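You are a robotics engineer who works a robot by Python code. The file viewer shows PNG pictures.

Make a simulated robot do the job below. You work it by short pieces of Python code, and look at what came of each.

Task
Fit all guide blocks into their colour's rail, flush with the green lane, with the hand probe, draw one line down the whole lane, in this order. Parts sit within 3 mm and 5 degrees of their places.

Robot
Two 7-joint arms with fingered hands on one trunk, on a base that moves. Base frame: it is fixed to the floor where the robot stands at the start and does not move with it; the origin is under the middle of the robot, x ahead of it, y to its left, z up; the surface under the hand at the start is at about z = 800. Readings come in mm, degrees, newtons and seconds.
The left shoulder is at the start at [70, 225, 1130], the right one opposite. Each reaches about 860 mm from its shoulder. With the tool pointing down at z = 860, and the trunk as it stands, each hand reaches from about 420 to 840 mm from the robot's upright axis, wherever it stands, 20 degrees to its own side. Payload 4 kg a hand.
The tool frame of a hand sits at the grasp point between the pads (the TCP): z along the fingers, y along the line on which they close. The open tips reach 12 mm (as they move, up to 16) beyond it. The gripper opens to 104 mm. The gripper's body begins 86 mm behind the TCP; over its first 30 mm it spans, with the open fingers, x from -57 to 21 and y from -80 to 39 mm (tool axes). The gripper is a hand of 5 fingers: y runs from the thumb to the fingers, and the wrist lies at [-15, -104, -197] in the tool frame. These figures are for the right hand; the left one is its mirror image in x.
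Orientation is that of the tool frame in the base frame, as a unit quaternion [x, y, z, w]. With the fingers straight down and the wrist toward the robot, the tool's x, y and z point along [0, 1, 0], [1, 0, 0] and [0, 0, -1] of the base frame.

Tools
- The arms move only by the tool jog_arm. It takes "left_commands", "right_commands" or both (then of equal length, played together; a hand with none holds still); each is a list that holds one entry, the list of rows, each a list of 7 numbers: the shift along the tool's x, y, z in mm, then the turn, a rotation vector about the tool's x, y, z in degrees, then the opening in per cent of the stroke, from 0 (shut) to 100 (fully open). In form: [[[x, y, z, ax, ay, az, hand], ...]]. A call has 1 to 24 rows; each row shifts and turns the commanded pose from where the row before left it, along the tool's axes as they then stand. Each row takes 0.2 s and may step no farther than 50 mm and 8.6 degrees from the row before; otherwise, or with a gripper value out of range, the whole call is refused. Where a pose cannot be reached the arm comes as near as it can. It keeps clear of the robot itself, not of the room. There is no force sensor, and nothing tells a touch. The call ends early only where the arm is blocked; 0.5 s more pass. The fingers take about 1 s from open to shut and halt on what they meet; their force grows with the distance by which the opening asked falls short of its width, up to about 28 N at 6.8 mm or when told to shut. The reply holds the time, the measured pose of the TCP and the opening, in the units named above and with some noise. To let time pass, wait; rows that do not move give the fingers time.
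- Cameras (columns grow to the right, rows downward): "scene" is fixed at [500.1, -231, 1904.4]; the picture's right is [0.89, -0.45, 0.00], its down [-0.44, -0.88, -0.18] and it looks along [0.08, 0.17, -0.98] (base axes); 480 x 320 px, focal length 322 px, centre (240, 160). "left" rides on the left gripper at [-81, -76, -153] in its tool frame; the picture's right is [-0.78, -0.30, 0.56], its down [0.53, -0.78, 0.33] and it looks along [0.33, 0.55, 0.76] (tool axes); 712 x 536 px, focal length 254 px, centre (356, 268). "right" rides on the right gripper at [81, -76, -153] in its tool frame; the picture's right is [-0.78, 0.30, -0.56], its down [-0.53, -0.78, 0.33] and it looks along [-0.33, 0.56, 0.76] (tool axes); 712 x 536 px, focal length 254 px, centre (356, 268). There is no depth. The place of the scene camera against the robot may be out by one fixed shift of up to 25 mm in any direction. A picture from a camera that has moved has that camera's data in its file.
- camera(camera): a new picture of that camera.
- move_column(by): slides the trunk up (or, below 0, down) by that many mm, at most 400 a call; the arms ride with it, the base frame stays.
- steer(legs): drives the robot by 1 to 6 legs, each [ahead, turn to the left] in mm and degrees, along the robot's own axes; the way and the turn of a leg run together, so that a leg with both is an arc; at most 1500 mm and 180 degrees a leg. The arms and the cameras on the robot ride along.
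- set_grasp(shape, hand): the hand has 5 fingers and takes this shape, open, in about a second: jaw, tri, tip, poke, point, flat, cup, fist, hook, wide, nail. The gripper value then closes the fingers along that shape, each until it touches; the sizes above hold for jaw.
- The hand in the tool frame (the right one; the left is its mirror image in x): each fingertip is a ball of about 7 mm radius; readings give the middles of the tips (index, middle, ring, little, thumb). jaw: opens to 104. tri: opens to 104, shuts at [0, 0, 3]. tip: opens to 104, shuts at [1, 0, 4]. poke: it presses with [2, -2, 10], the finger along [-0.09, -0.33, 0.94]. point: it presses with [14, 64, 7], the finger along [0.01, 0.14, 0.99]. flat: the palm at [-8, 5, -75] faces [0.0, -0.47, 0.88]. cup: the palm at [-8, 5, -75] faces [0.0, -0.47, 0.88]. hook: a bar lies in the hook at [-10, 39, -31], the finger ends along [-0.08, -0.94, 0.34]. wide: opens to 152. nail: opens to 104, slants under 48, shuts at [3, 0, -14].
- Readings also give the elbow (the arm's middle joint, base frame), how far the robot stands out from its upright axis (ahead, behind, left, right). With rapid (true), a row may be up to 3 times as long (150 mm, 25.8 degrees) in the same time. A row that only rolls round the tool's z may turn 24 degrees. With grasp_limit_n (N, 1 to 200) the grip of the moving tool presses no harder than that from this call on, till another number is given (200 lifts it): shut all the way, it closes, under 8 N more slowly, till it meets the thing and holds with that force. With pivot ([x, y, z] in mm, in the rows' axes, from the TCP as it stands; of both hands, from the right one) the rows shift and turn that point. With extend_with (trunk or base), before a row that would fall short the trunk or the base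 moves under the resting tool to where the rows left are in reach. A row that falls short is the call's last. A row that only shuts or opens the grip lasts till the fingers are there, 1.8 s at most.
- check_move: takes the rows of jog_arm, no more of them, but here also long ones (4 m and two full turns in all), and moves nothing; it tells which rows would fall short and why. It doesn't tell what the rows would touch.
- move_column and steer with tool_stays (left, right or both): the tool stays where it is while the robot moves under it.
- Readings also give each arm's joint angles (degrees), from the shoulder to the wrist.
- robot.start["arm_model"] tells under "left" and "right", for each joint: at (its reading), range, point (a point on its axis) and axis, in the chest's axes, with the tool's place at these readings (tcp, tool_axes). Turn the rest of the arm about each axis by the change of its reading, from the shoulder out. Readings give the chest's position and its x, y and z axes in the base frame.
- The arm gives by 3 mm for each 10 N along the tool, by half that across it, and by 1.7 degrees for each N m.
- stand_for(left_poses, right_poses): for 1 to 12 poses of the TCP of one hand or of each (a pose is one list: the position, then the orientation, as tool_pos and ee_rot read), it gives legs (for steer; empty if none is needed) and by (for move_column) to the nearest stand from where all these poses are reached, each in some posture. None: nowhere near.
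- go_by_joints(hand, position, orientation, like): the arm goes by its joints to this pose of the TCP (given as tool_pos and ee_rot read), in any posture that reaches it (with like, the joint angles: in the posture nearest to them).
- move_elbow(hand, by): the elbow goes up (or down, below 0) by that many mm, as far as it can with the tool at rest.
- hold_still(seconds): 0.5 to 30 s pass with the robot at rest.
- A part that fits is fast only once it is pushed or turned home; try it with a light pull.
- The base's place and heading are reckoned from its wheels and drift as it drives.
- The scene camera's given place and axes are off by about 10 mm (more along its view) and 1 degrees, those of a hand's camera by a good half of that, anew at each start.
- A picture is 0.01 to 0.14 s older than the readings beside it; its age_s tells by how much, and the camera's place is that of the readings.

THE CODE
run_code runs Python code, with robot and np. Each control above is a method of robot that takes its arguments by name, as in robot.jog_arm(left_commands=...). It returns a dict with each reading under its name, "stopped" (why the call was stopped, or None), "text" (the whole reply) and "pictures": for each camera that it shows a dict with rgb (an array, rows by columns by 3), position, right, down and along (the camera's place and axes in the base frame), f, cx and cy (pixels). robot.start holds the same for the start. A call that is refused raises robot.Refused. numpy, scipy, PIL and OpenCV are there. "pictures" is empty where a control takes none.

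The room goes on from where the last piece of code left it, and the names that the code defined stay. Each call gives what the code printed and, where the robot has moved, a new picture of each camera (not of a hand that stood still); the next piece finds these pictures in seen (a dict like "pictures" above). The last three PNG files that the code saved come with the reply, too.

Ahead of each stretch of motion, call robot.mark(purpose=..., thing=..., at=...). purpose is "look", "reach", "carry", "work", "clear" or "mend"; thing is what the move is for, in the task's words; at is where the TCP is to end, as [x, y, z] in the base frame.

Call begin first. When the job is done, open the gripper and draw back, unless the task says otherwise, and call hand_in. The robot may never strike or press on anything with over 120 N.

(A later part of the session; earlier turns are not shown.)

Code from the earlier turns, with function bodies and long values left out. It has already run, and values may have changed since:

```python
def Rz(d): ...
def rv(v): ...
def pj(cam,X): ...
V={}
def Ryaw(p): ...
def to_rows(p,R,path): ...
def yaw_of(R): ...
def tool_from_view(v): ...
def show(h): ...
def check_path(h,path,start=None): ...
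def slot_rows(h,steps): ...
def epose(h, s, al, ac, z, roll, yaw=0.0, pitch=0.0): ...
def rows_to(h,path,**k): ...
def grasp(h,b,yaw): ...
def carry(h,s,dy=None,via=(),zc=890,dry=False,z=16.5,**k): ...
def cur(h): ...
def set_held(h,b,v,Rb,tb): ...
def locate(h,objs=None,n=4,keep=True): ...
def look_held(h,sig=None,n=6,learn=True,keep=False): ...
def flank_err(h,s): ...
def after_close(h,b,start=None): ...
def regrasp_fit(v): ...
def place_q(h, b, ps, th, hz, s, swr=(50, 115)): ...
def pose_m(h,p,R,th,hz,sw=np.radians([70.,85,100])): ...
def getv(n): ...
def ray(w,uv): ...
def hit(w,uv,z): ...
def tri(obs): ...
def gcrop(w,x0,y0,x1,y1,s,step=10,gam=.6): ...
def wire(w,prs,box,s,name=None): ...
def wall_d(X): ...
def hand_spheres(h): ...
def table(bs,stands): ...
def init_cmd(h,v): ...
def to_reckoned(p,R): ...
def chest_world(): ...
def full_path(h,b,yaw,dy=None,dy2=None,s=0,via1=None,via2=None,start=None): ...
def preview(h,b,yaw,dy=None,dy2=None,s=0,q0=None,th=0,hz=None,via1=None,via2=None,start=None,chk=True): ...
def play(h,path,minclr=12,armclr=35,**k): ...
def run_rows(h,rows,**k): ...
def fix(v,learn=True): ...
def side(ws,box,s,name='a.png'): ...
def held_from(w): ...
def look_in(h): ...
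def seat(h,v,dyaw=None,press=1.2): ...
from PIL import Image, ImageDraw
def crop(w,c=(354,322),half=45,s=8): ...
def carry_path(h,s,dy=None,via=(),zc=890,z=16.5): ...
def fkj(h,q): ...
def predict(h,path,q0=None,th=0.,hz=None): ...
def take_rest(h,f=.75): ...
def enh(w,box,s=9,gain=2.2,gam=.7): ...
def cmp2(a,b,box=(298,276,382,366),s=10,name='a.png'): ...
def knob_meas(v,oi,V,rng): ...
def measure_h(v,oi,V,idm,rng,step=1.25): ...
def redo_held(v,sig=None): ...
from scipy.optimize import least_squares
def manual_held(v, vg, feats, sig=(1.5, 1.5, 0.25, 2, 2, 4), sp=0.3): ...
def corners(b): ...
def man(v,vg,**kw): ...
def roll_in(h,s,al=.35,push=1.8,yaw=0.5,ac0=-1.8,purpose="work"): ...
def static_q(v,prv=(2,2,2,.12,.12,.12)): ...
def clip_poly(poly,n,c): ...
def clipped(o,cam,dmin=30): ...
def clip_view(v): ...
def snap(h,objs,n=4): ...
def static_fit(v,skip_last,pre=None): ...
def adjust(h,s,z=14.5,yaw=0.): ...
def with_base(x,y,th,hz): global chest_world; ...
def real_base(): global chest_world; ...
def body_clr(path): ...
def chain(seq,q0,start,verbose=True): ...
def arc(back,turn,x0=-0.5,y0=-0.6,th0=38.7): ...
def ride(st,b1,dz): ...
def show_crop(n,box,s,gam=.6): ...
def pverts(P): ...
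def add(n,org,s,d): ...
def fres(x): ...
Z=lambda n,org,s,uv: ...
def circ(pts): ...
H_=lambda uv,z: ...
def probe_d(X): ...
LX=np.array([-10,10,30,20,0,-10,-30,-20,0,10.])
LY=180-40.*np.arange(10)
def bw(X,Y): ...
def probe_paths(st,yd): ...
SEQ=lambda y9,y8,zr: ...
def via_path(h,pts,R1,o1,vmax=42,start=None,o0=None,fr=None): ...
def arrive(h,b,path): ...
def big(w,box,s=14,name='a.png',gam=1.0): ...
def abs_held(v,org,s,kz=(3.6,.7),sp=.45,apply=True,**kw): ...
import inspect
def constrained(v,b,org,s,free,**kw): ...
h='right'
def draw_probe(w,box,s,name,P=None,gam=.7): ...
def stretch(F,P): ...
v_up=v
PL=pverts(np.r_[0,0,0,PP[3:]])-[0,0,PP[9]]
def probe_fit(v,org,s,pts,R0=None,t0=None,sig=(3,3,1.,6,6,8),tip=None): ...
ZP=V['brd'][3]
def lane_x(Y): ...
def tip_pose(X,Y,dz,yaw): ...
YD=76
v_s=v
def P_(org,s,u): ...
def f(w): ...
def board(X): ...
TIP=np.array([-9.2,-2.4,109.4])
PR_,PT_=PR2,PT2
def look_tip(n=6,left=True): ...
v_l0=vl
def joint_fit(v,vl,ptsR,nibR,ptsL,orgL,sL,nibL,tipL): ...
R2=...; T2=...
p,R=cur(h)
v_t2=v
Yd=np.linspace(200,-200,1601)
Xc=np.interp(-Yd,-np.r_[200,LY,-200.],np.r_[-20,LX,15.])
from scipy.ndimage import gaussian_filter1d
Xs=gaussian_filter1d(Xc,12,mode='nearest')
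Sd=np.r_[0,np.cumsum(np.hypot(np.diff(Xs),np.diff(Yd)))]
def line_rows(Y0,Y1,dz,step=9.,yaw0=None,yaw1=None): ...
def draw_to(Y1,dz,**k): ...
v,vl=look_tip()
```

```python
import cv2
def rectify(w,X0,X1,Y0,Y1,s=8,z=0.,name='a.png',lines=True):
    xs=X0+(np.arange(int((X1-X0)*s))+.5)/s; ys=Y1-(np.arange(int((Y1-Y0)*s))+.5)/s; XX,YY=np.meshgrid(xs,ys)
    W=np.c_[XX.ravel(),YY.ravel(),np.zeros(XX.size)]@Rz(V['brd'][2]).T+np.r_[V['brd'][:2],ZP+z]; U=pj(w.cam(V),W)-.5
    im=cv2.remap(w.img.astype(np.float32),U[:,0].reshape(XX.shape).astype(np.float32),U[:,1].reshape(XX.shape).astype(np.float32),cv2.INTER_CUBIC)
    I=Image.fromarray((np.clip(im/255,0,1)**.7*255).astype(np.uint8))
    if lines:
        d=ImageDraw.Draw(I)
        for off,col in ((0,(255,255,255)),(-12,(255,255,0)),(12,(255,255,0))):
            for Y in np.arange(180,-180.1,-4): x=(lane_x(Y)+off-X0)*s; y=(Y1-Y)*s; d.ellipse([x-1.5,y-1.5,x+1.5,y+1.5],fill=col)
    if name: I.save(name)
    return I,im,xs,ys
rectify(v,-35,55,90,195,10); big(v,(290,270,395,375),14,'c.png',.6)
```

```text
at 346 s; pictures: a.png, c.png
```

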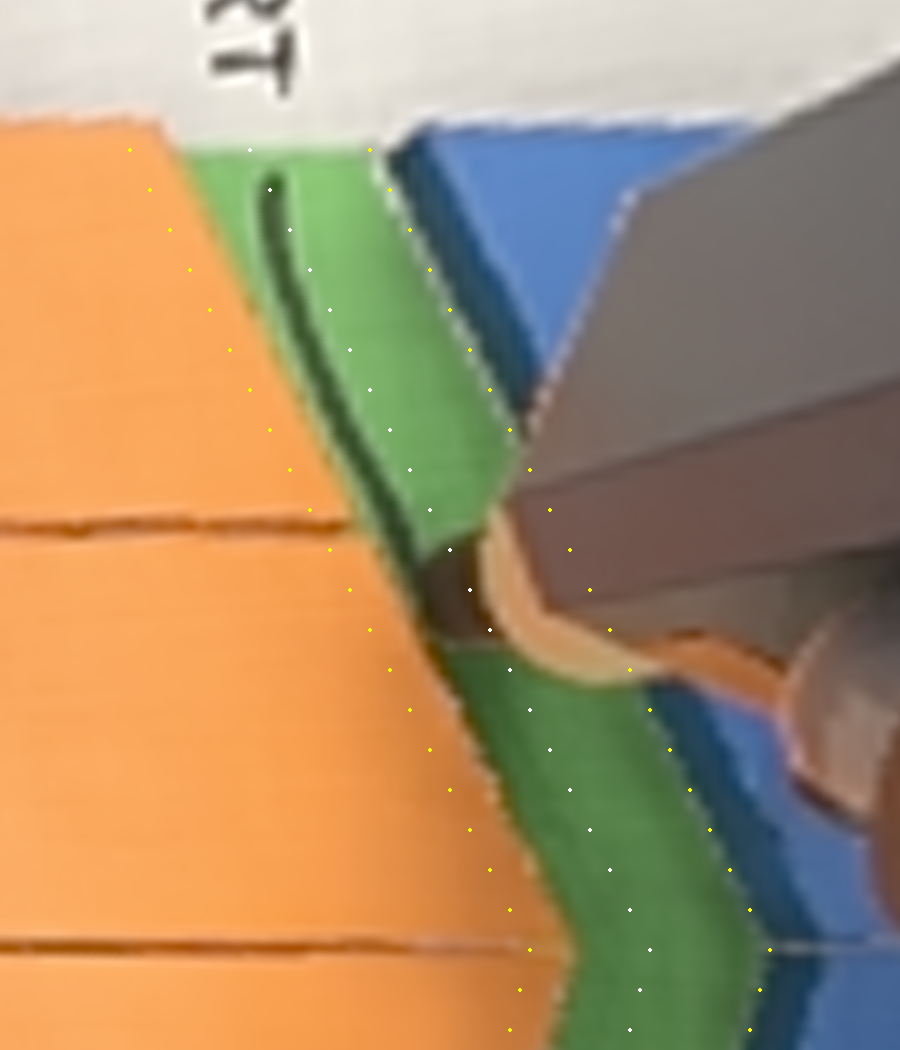

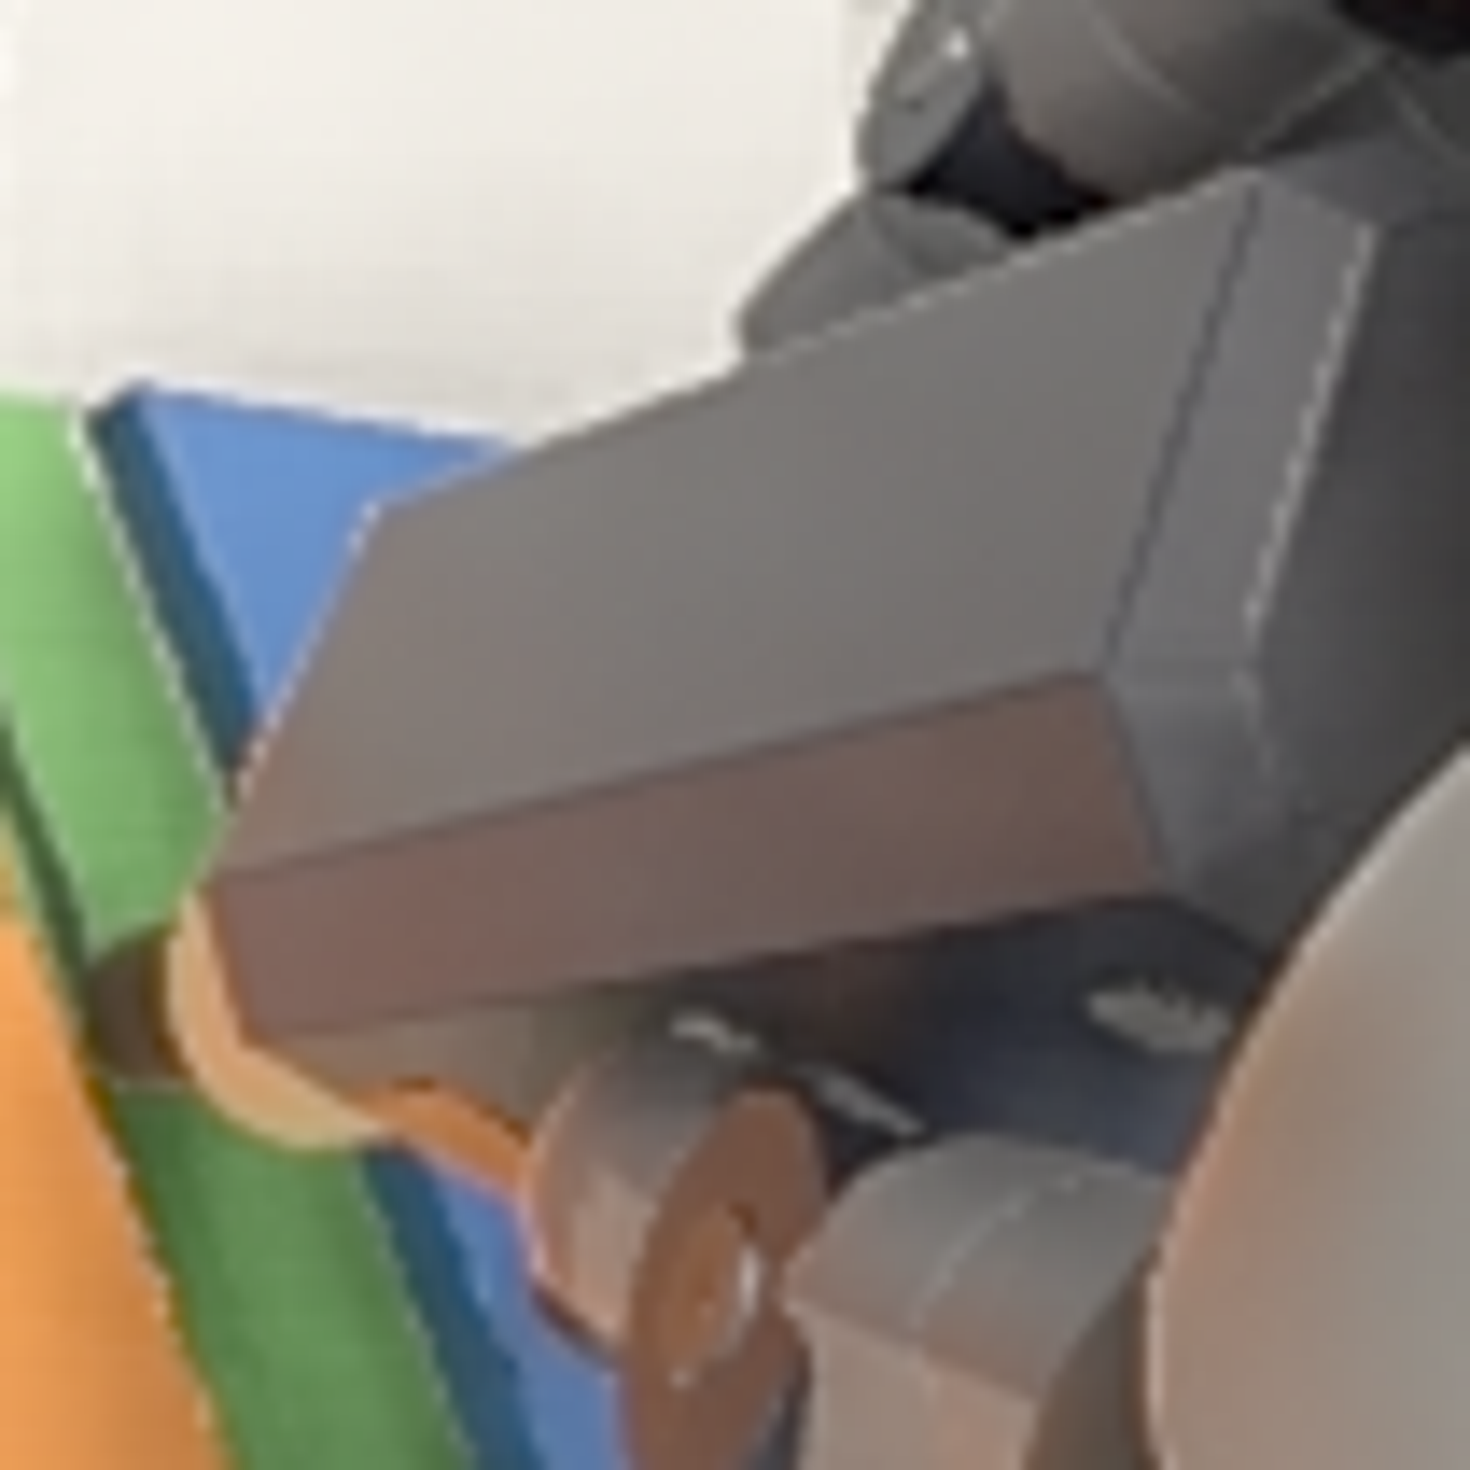

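```python
def tip_now(v,org,s,pts,nib=None):
    cr=v.cam(V); p,R=tool_from_view(v)
    def parts(w):
        R2=PR_@rv(w[3:6]); piv=np.array([0,0,27.5]); T2=PT_+PR_@piv-R2@piv+w[:3]
        Rb=R@R2; tb=p+R@T2; L=(tb[2]-ZP)/Rb[2,2]; return R2,T2,Rb,tb,L
    def f(w):
        R2,T2,Rb,tb,L=parts(w); W=lambda X:np.atleast_2d(X)@Rb.T+tb
        r=[((pj(cr,W(PL[list(pts)]))-P_(org,s,list(pts.values())))/.35).ravel()]
        if nib is not None: r.append(((pj(cr,W([0,0,-min(L,77)+9.]))-P_(org,s,nib))/.4).ravel())
        return np.r_[np.concatenate(r),w/np.array([1.5,1.5,.7,6,6,4])]
    q=least_squares(f,np.zeros(6)); R2,T2,Rb,tb,L=parts(q.x); t=T2+R2@[0,0,-L]
    print('probe',q.x.round(2),'res',q.fun[:-6].round(1)); print('   tip in tool',t.round(2),'on board',board(p+R@t).round(2),'lane',lane_x(board(p+R@t)[1]).round(2),'nib pushed in',(77-L).round(2),'lean (board X,Y)',np.degrees((Rb[:,2]@Rz(V['brd'][2]))[:2]).round(2))
    return R2,T2,t
_=tip_now(v_t2,(295,270),14,{5:(1105,125),6:(955,605),7:(1030,830),13:(1228,172),14:(1100,608),21:(328,550),22:(163,928),23:(215,1082)},(168,1090))
R2,T2,t=tip_now(v,(290,270),14,{5:(1258,172),6:(1102,675),7:(1175,895),13:(1372,228),14:(1245,668),21:(380,505),22:(205,882),23:(252,1040)},(165,1008))
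```

```text
probe [ 0.22 -0.32 -0.72 -1.26  0.56  0.87] res [-0.6  0.4 -0.7  1.6 -0.  -1.4 -0.6  1.2  1.1 -1.2  0.5 -0.2  0.7 -0.   0.1 -0.3 -1.   0. ]
   tip in tool [-11.21  -3.7  104.68] on board [ -7.35 176.78   0.  ] lane -8.39 nib pushed in 3.57 lean (board X,Y) [-0.76  1.91]
probe [ 0.83 -0.18 -0.42  3.48 -0.95  1.15] res [-1.5  0.3 -0.7 -0.4 -1.4 -1.6  0.6  1.2  1.9  0.4  0.3 -0.2  1.1  0.9  0.7  0.2 -1.5 -0.9]
   tip in tool [ -2.37  -0.74 103.79] on board [  8.17 135.25   0.  ] lane 12.37 nib pushed in 4.63 lean (board X,Y) [ 3.12 -1.63]
at 346 s; pictures: none, as the robot has not moved
```

```python
take_rest(h,.8)
def line_path(t0,Y1,dz,tipf,yawf,step=9.):
    p,R=cur(h); b0=board(p+R@np.r_[t0[:2],TIP[2]]); s0,s1=np.interp([-b0[1],-Y1],-Yd,Sd)
    n=int(np.ceil((s1-s0)/step+1)); w=np.ones(n); w[0]=w[-1]=.5; ss=s0+np.cumsum(w)/w.sum()*(s1-s0)
    e0=np.array([b0[0]-np.interp(s0,Sd,Xs),b0[2]-dz]); out=[]
    for i,s in enumerate(ss):
        k=max(0,1-(i+1)/3); Y=np.interp(s,Sd,Yd); Q=Ryaw(yawf(Y))
        out.append((np.r_[bw(np.interp(s,Sd,Xs)+k*e0[0],Y),ZP+dz+k*e0[1]]-Q@np.r_[tipf(Y),TIP[2]],Q,0))
    return out
def draw(path):
    p,R=cur(h); t=check_path(h,path)
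    if 'every row' not in t or len(path)>24: raise Exception('%s %d'%(t,len(path)))
    robot.mark(purpose="work",thing="line down the lane",at=tip_pose(lane_x(-179),-179,-5,105)[0].tolist())
    run_rows(h,to_rows(p,R,path)); show(h)
path=line_path(t,30,-5.,lambda Y:[np.interp(Y,[80,102],[-5.5,-2.]),np.interp(Y,[80,102],[0,-.6])],lambda Y:76.)
print(len(path),[board(q+Q@TIP).round(1).tolist() for q,Q,_ in path])
draw(path); v,vl=look_tip(left=False); v_d2=v
rectify(v,-45,65,-10,195,7); big(v,(290,270,395,375),14,'c.png',.6)
```

```text
rest [-0.04 -1.13 -0.61] bias [-0.31  1.93  0.11]
14 [[17.5, 126.9, -5.3], [22.8, 119.1, -5.2], [28.2, 111.3, -5.0], [32.1, 103.5, -5.0], [34.8, 95.4, -5.0], [32.1, 87.1, -5.0], [28.6, 78.9, -5.0], [26.1, 70.5, -5.0], [23.9, 62.1, -5.0], [21.1, 53.8, -5.0], [17.3, 45.9, -5.0], [13.4, 38.1, -5.0], [9.5, 30.3, -5.0], [7.5, 26.4, -5.0]]
t 348.6 right pos [394.  218.3 915.1] yaw 75.8 gap 25.7 q [68, 19, -96, 79, 57, -38, 23] elb [ 363. -187. 1205.] chest z 1328.2
r171 (779, 0.19) [-0.48  1.27  0.85 -0.03 -0.15  0.05] off [0.86 0.77 0.04] [ 0.46 -0.39  0.31]
   tip (rigid) on board [ 9.38 27.84 -4.94] aim [ 7.53 26.39 -5.  ] [[6.9, 21.6, 3.8], [-10.0, 21.9, 3.6], [-26.9, 21.0, -0.1], [-43.2, 18.5, -11.9], [0.0, -23.2, 3.1]]
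at 349 s; pictures: scene, right, a.png, c.png
```

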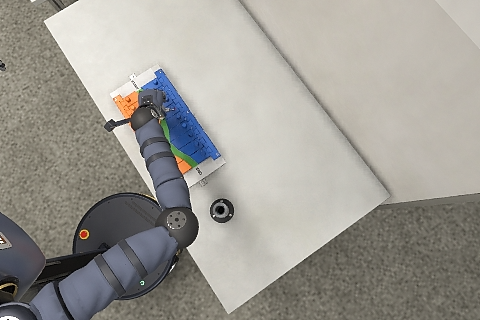

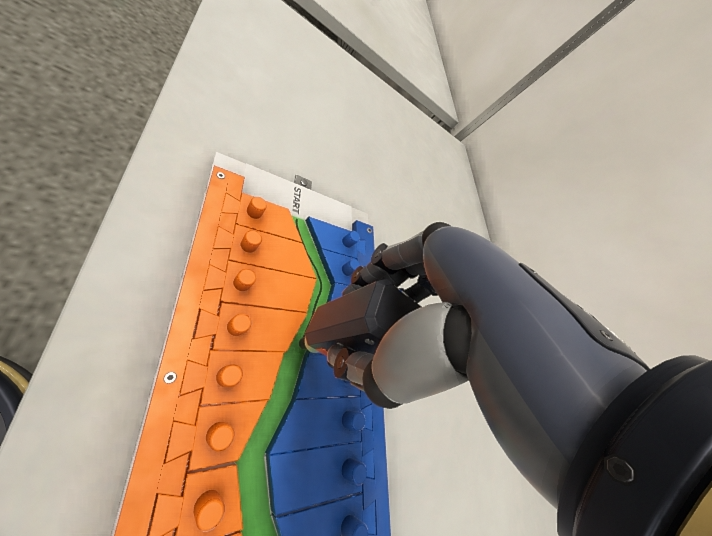

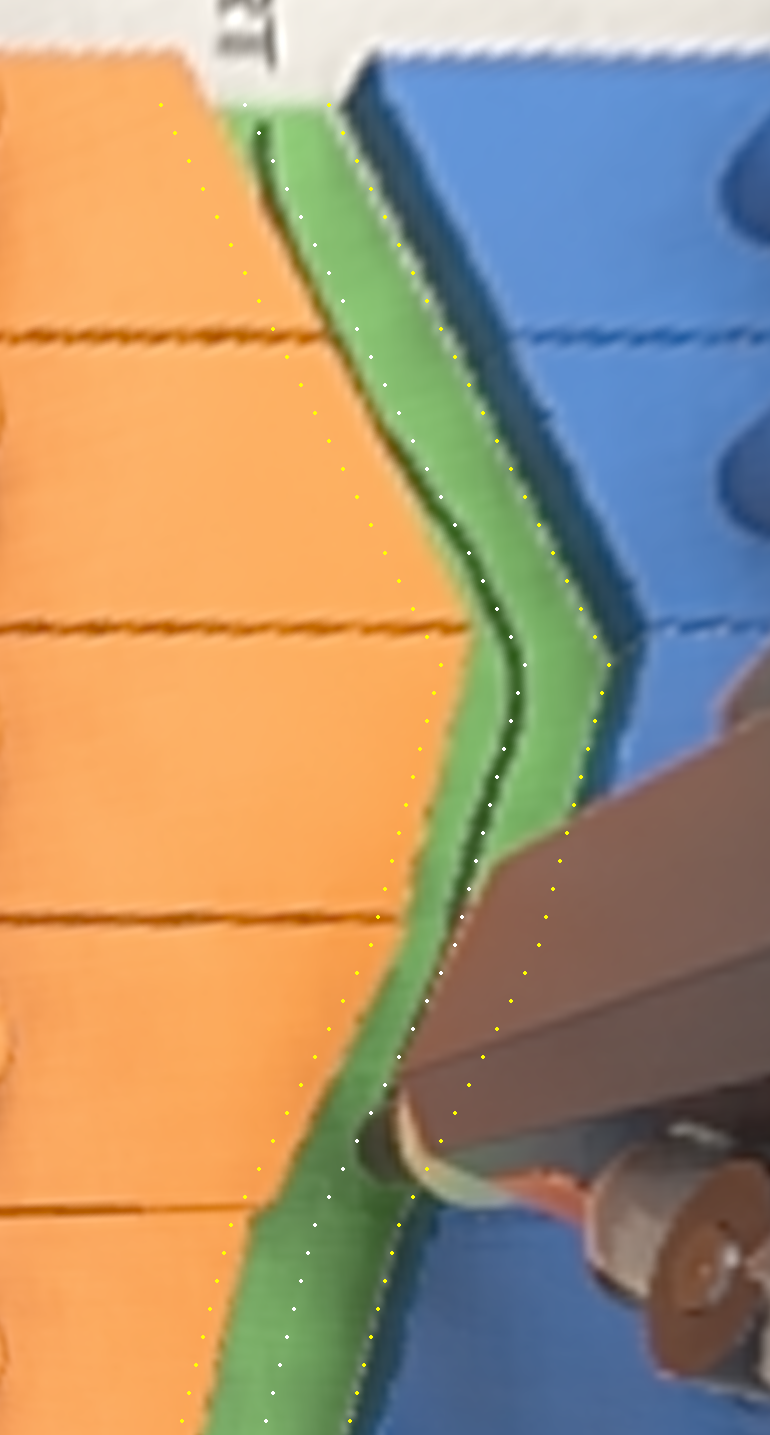

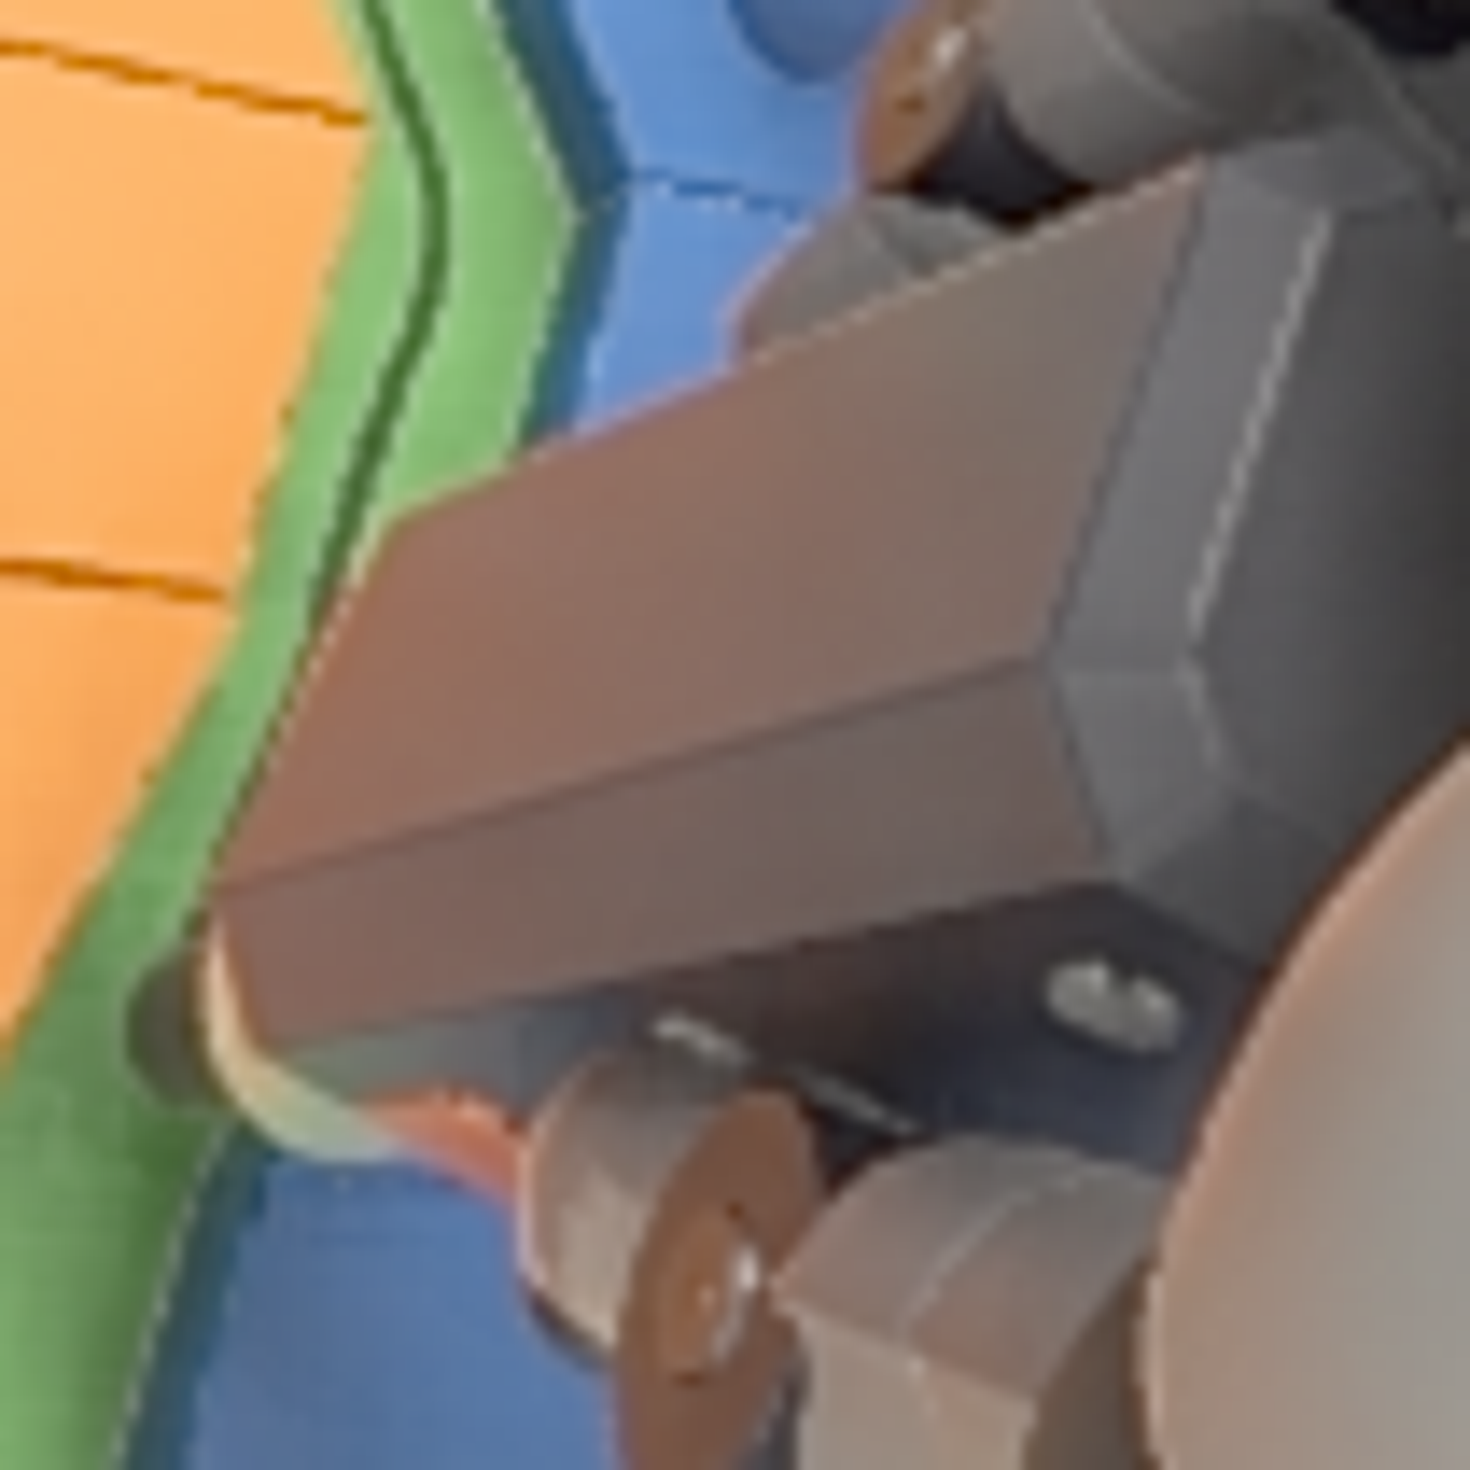

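```python
R2,T2,t=tip_now(v,(290,270),14,{5:(1205,158),6:(1040,660),7:(1115,878),13:(1332,208),14:(1190,660),21:(390,520),22:(212,897),23:(262,1052)},(203,1028))
```

```text
probe [ 1.06 -0.63 -0.96  0.99 -1.29  0.78] res [-0.5  0.4 -0.  -0.  -0.6 -0.7 -1.2  2.1  1.3 -1.1  0.1 -0.6  1.1  0.3  0.3  0.1 -1.  -0.2]
   tip in tool [ -6.47  -0.67 104.47] on board [ 7.45 30.43  0.  ] lane 5.21 nib pushed in 3.57 lean (board X,Y) [ 0.28 -1.25]
at 349 s; pictures: none, as the robot has not moved
```

```python
take_rest(h,.9); t_last=t.copy()
def tip_model(Y,lag=6.):
    Yq=Y+lag; dX=np.interp(-(Yq-2),-Yd,Xs)-np.interp(-(Yq+2),-Yd,Xs); d=-np.array([dX,-4.]); d/=np.linalg.norm(d)
    a=np.radians(76-V['brd'][2]); fx=d@[-np.sin(a),np.cos(a)]; return [-6.6+6.*fx,-.8]
path=line_path(t,-105,-5.3,tip_model,lambda Y:76.)
print(len(path),[np.round(tip_model(Y),1).tolist() for Y in (20,0,-40,-60,-70,-90,-120,-160)])
draw(path); v,vl=look_tip(left=False); v_d3=v
rectify(v,-65,55,-140,60,7); big(v,(290,270,395,375),14,'c.png',.6)
```

```text
rest [0.86 0.77 0.04] bias [0.47 2.62 0.14]
17 [[-7.0, -0.8], [-5.8, -0.8], [-7.1, -0.8], [-7.0, -0.8], [-3.4, -0.8], [-3.1, -0.8], [-2.1, -0.8], [-3.1, -0.8]]
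t 352.3 right pos [389.5  79.6 914.9] yaw 75.7 gap 26.2 q [67, 42, -99, 101, 52, -35, 25] elb [ 364. -318. 1224.] chest z 1328.4
r172 (673, 0.17) [-0.05  0.46 -0.09 -0.04 -0.1   0.08] off [-1.68 -2.08 -0.77] [ 0.5  -0.11  0.29]
   tip (rigid) on board [ -13.6  -109.8    -6.09] aim [ -12.02 -108.94   -5.3 ] [[5.0, 22.0, 3.8], [-9.3, 20.9, 4.2], [-27.4, 21.0, -0.1], [-43.2, 18.5, -11.9], [0.9, -22.6, 3.4]]
at 352 s; pictures: scene, right, a.png, c.png
```

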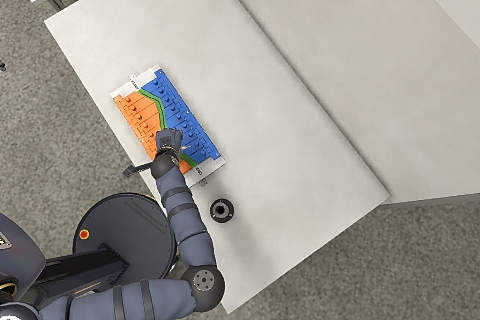

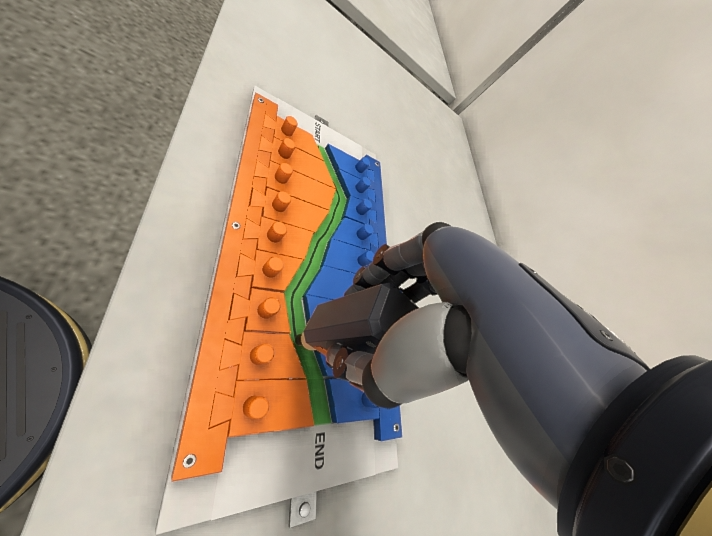

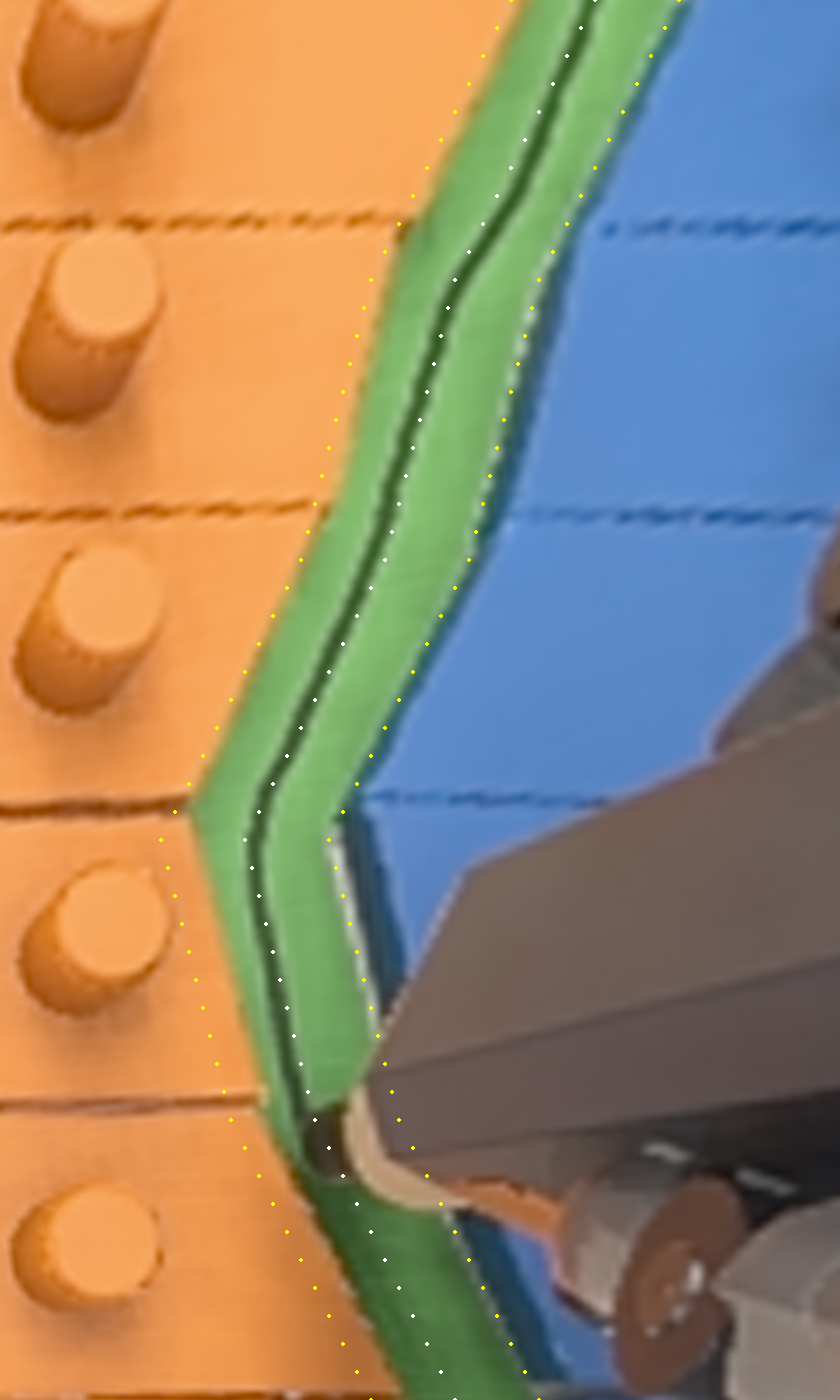

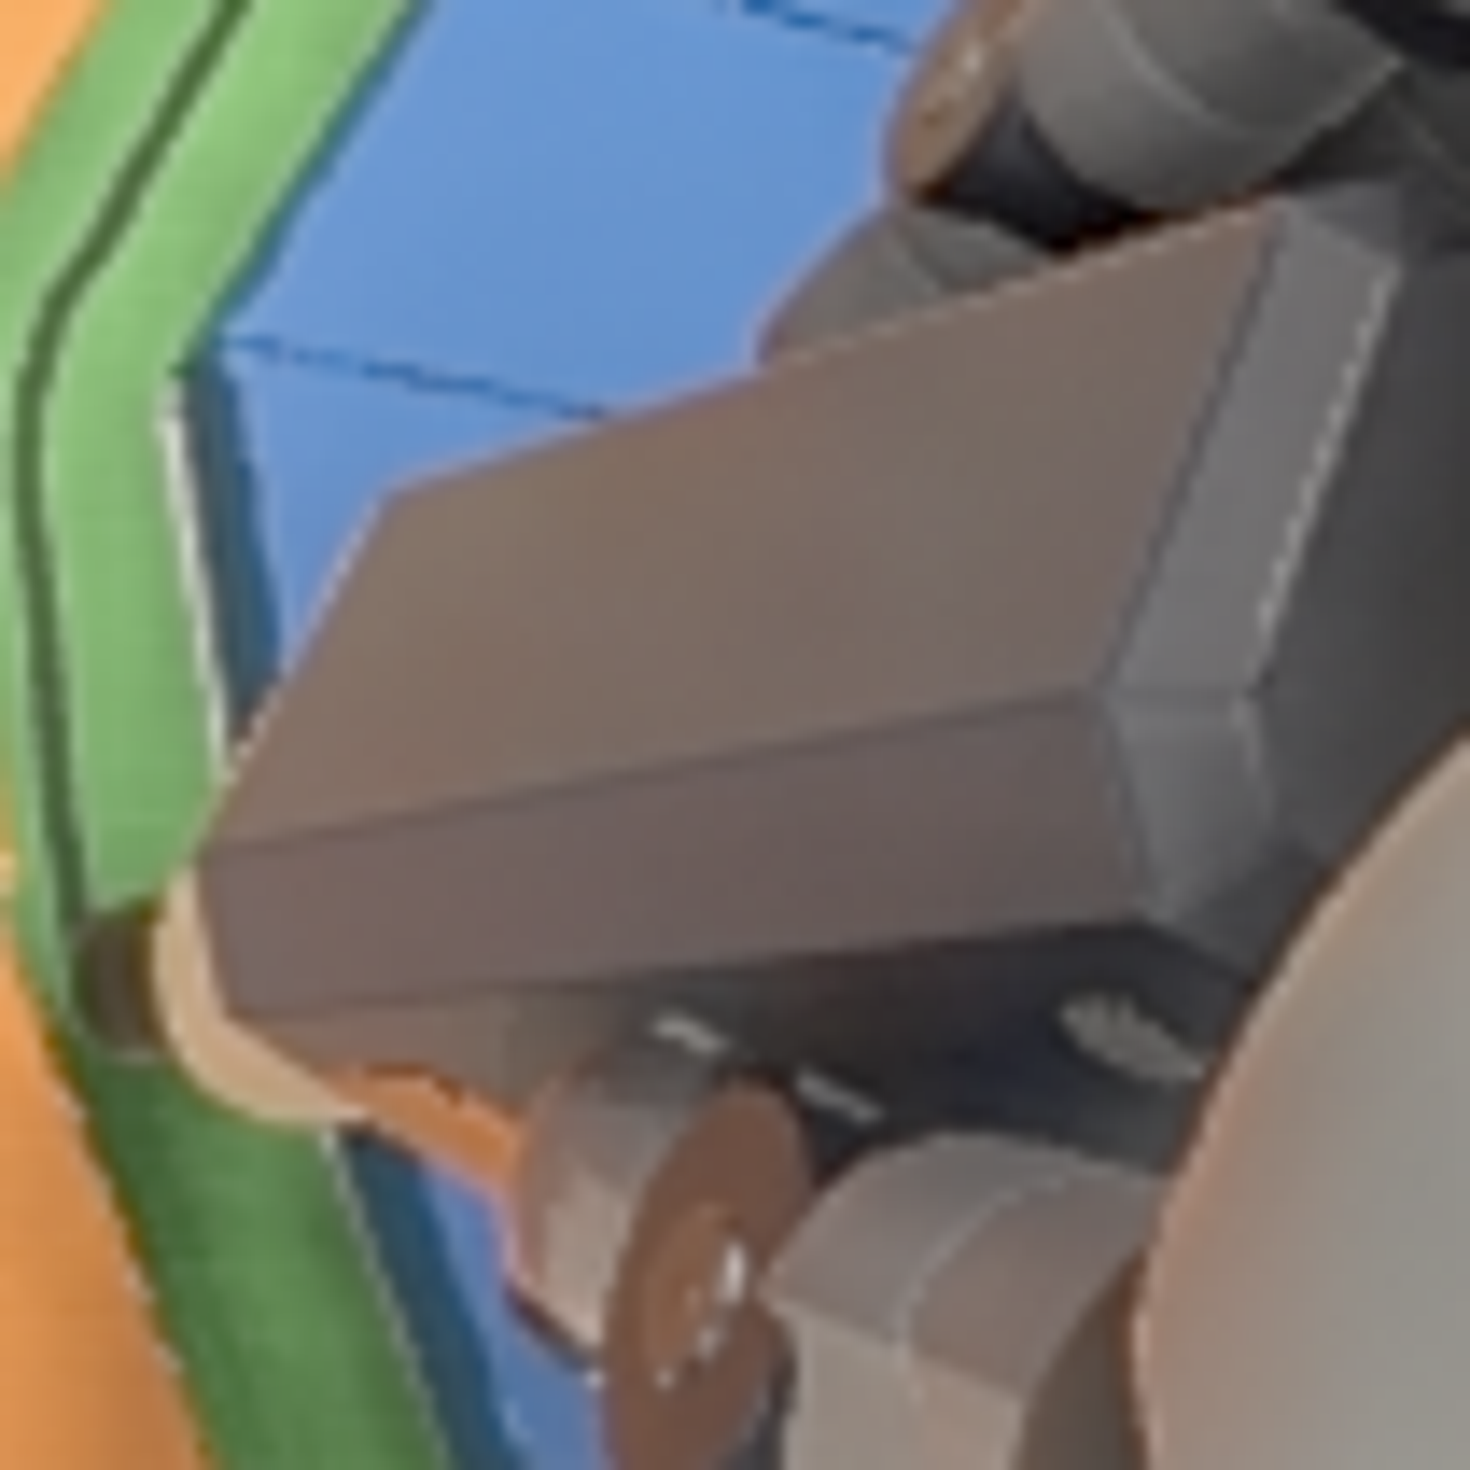

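```python
R2,T2,t=tip_now(v,(290,270),14,{5:(1285,200),6:(1095,692),7:(1160,918),13:(1398,260),14:(1245,688),21:(392,490),22:(195,855),23:(240,1020)},(150,979))
rectify(v,-25,45,-200,-130,12)
```

```text
probe [ 1.05 -1.16 -0.51  4.45 -2.15 -1.6 ] res [-1.7 -0.3  0.3 -0.4 -1.1 -1.8  0.1  1.2  1.6  1.5  0.3 -0.4  1.3  1.1 -0.5 -0.5 -0.6 -0.3]
   tip in tool [ -0.61   0.58 103.34] on board [ -20.5 -103.9    0. ] lane -18.05 nib pushed in 4.85 lean (board X,Y) [ 3.32 -3.54]
at 352 s; pictures: a.png
```

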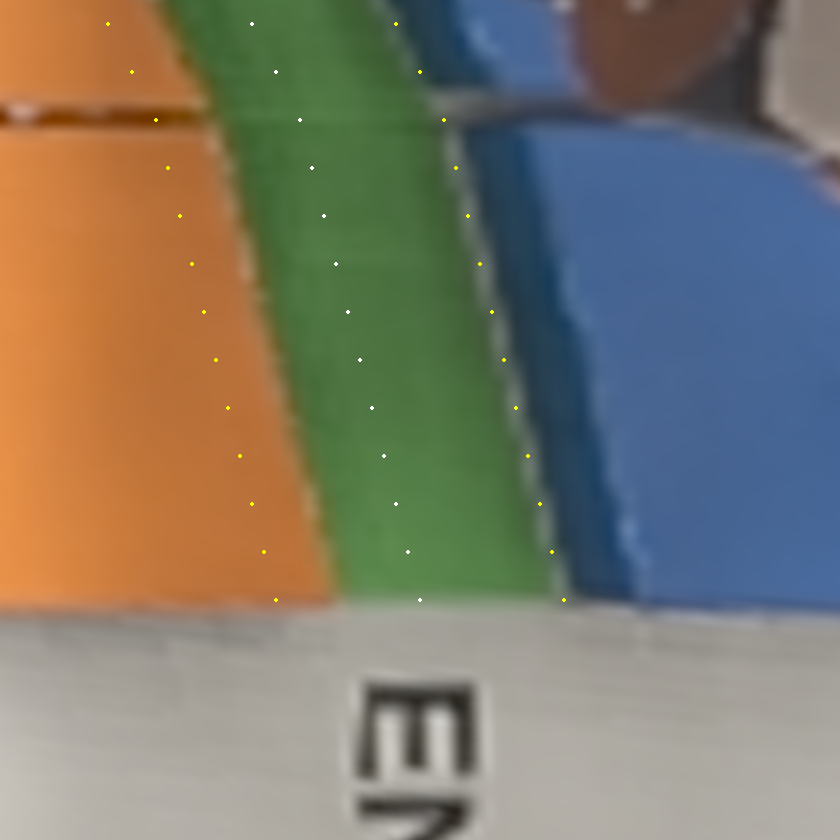

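```python
take_rest(h,.9)
path=line_path(t,-178,-5.6,lambda Y:[np.interp(Y,[-155,-140,-115,-104],[0.,.8,.6,-.6]),.8],lambda Y:76.)
draw(path); v,vl=look_tip(left=False); v_d4=v
rectify(v,-55,45,-200,-50,8); big(v,(290,270,395,375),14,'c.png',.6)
```

```text
rest [-1.68 -2.08 -0.77] bias [-1.04  0.75 -0.55]
t 354.6 right pos [431.1  12.3 915.9] yaw 75.7 gap 26.0 q [71, 52, -103, 100, 66, -27, 9] elb [ 354. -367. 1250.] chest z 1328.7
r173 (623, 0.24) [-1.14 -0.01  0.06  0.03 -0.11  0.01] off [0.15 1.18 0.65] [ 0.55 -0.12  0.26]
   tip (rigid) on board [  17.54 -182.23   -4.97] aim [  16.83 -184.42   -5.6 ] [[5.0, 22.0, 3.8], [-9.3, 20.9, 4.2], [-27.4, 21.0, -0.1], [-43.2, 18.5, -11.9], [0.9, -22.6, 3.4]]
at 355 s; pictures: scene, right, a.png, c.png
```

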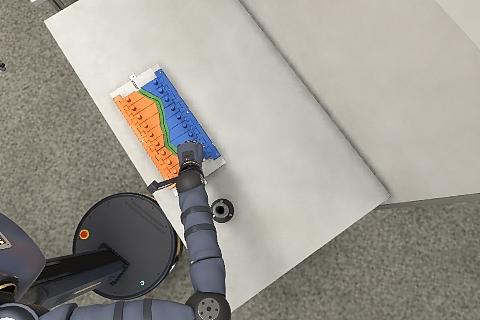

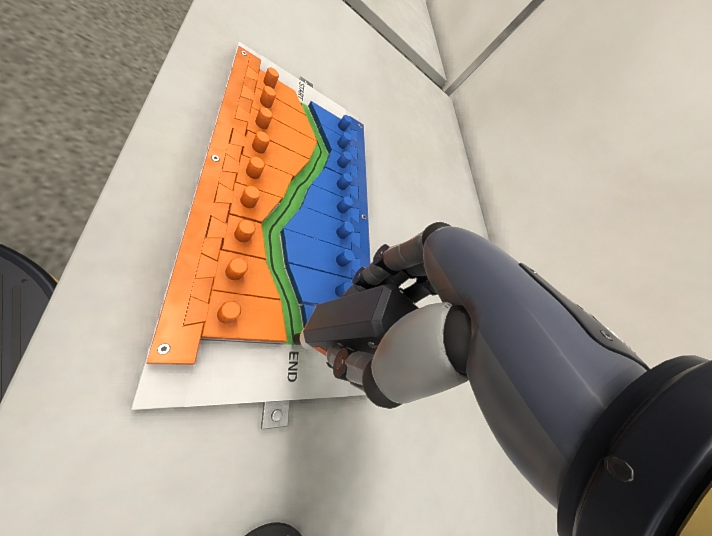

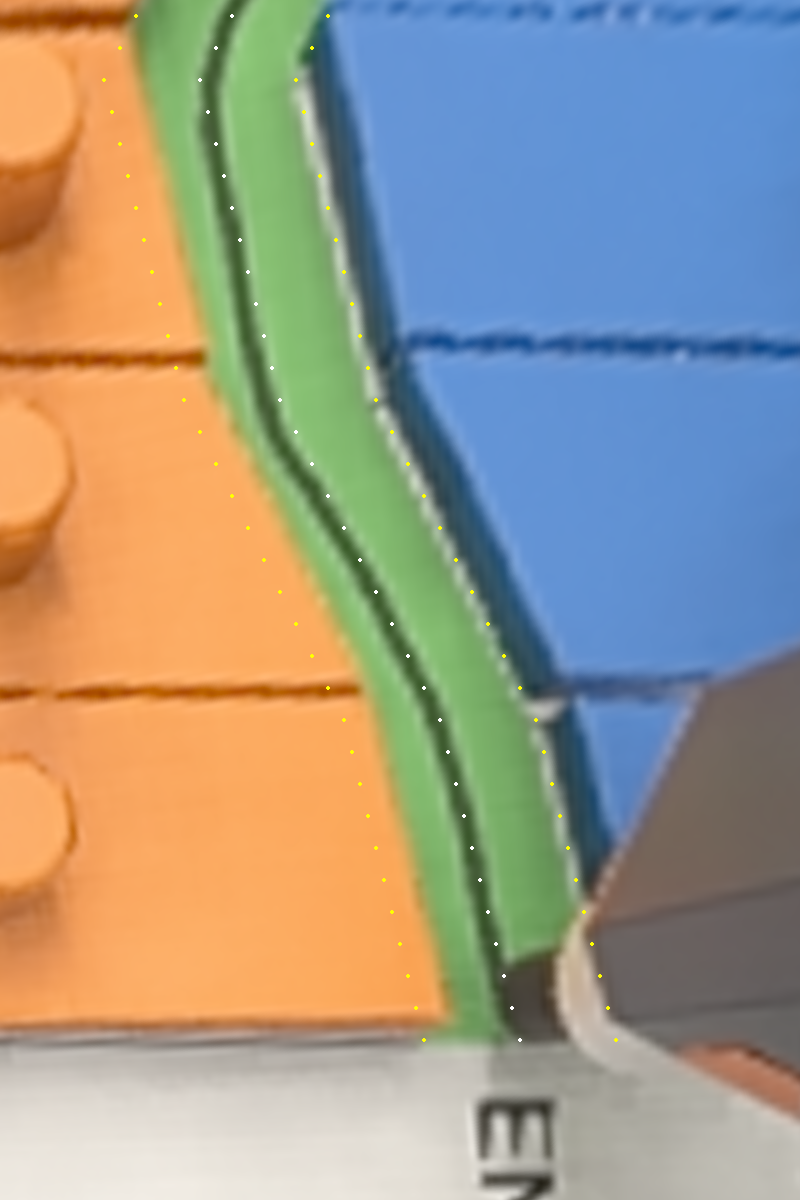

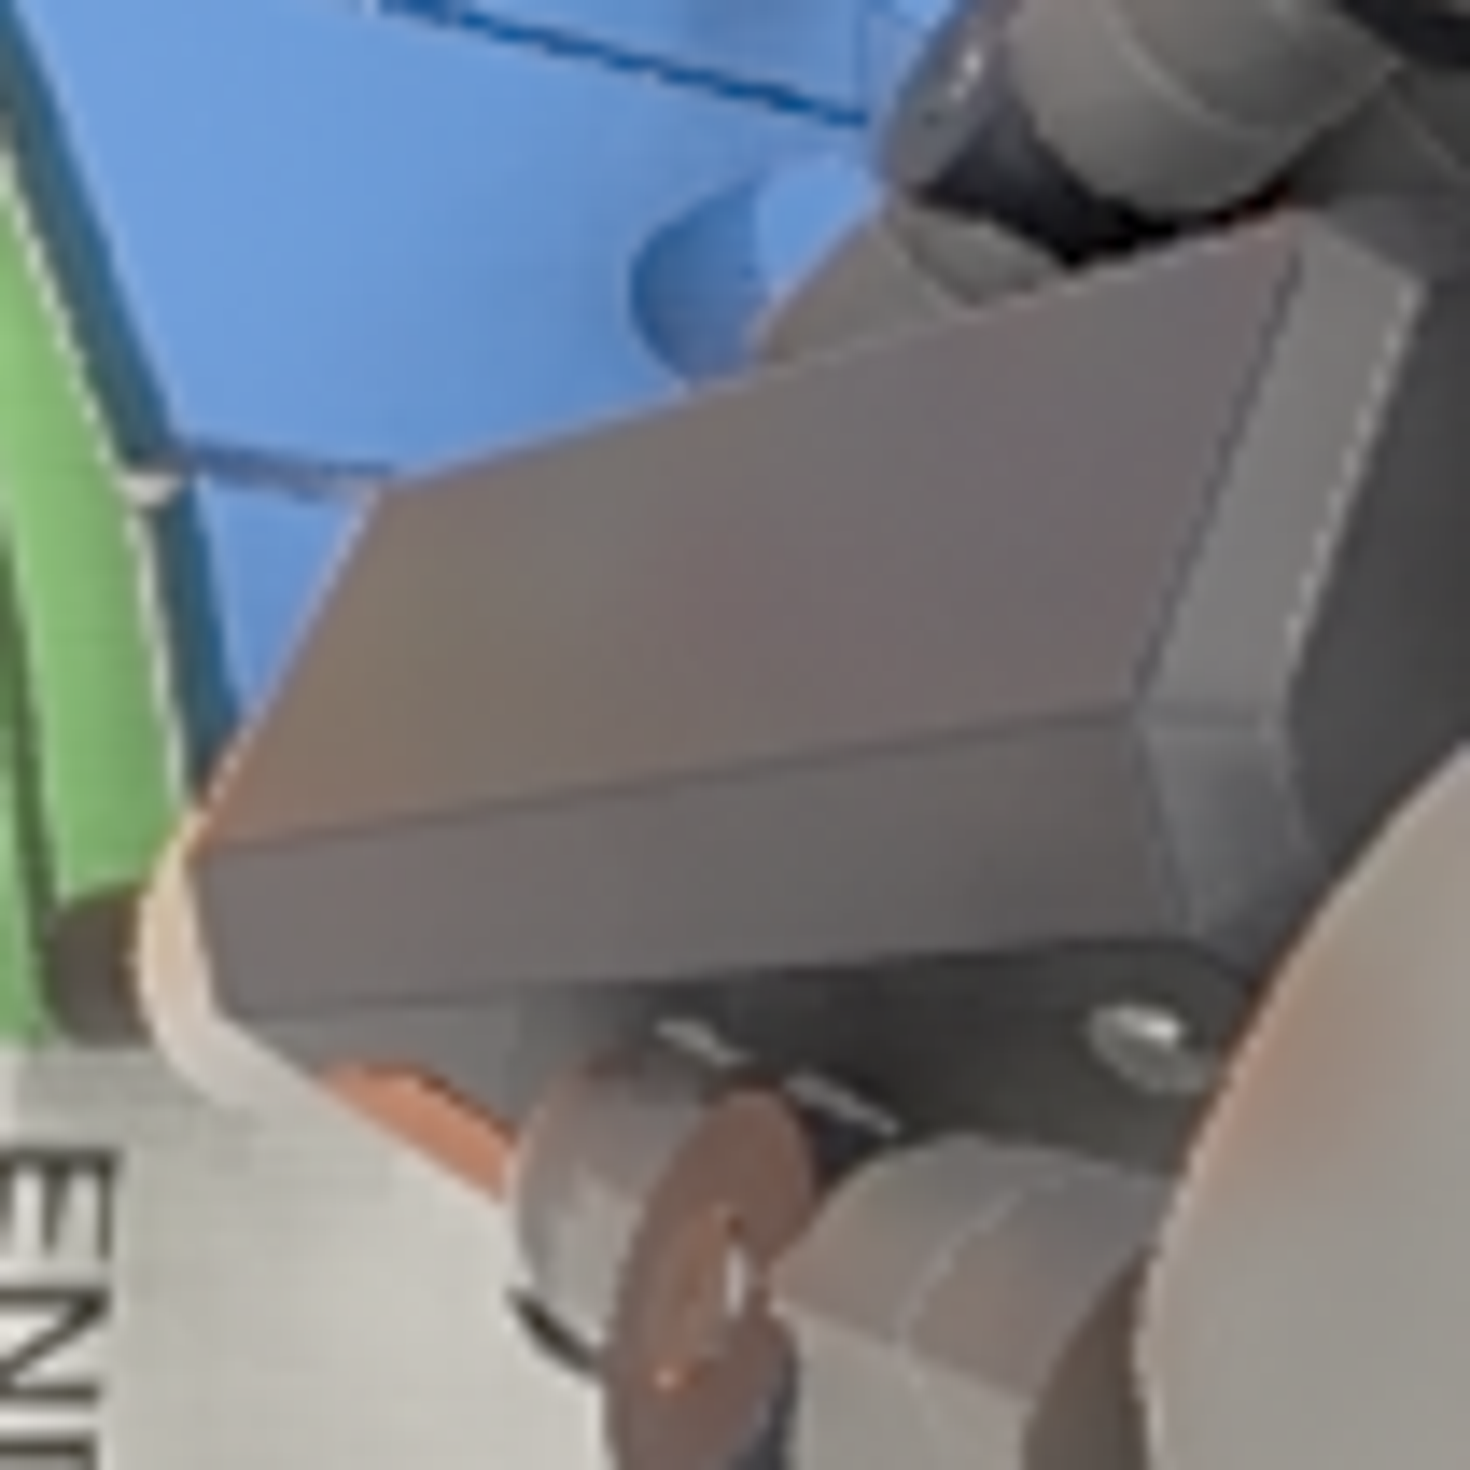

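```python
R2,T2,t=tip_now(v,(290,270),14,{5:(1310,215),6:(1135,708),7:(1195,935),13:(1422,280),14:(1275,708),21:(383,490),22:(190,858),23:(232,1018)},(123,966))
# holder: fit its bore from the picture taken after lifting
cu=v_up.cam(V)
for nm,pts,z in (('outer',[(520,594),(328,800),(505,1000),(640,638),(380,655),(380,945),(640,945)],886.),('bore',[(515,681),(412,795),(505,907),(615,795)],884.),('chamfer',[(520,657),(392,795),(510,932)],886.)):
    X=np.array([hit(v_up,P_((230,260),9,u),z) for u in pts]) if 'v' in inspect.getsource(hit)[:14] else None
    print(nm,X)
```

```text
probe [ 0.73 -0.94  0.09  5.96 -1.92 -0.96] res [-1.8 -0.  -0.9  0.1 -1.4 -1.7  0.3  0.6  2.4  1.3  0.6 -0.9  1.6  0.5  0.5 -0.  -1.7  0.2]
   tip in tool [  1.8    0.47 104.46] on board [   8.37 -175.53    0.  ] lane 8.88 nib pushed in 4.1 lean (board X,Y) [ 4.79 -3.96]
outer [[ 465.81 -151.53  886.  ]
 [ 433.2  -146.13  886.  ]
 [ 425.94 -177.18  886.  ]
 [ 470.33 -167.85  886.  ]
 [ 449.93 -141.38  886.  ]
 [ 423.43 -160.76  886.  ]
 [ 439.56 -188.51  886.  ]]
bore [[ 457.34 -157.59  884.  ]
 [ 439.39 -154.62  884.  ]
 [ 434.89 -171.79  884.  ]
 [ 453.07 -176.44  884.  ]]
chamfer [[ 459.46 -155.97  886.  ]
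 [ 437.63 -152.13  886.  ]
 [ 432.44 -173.36  886.  ]]
at 355 s; pictures: none, as the robot has not moved
```

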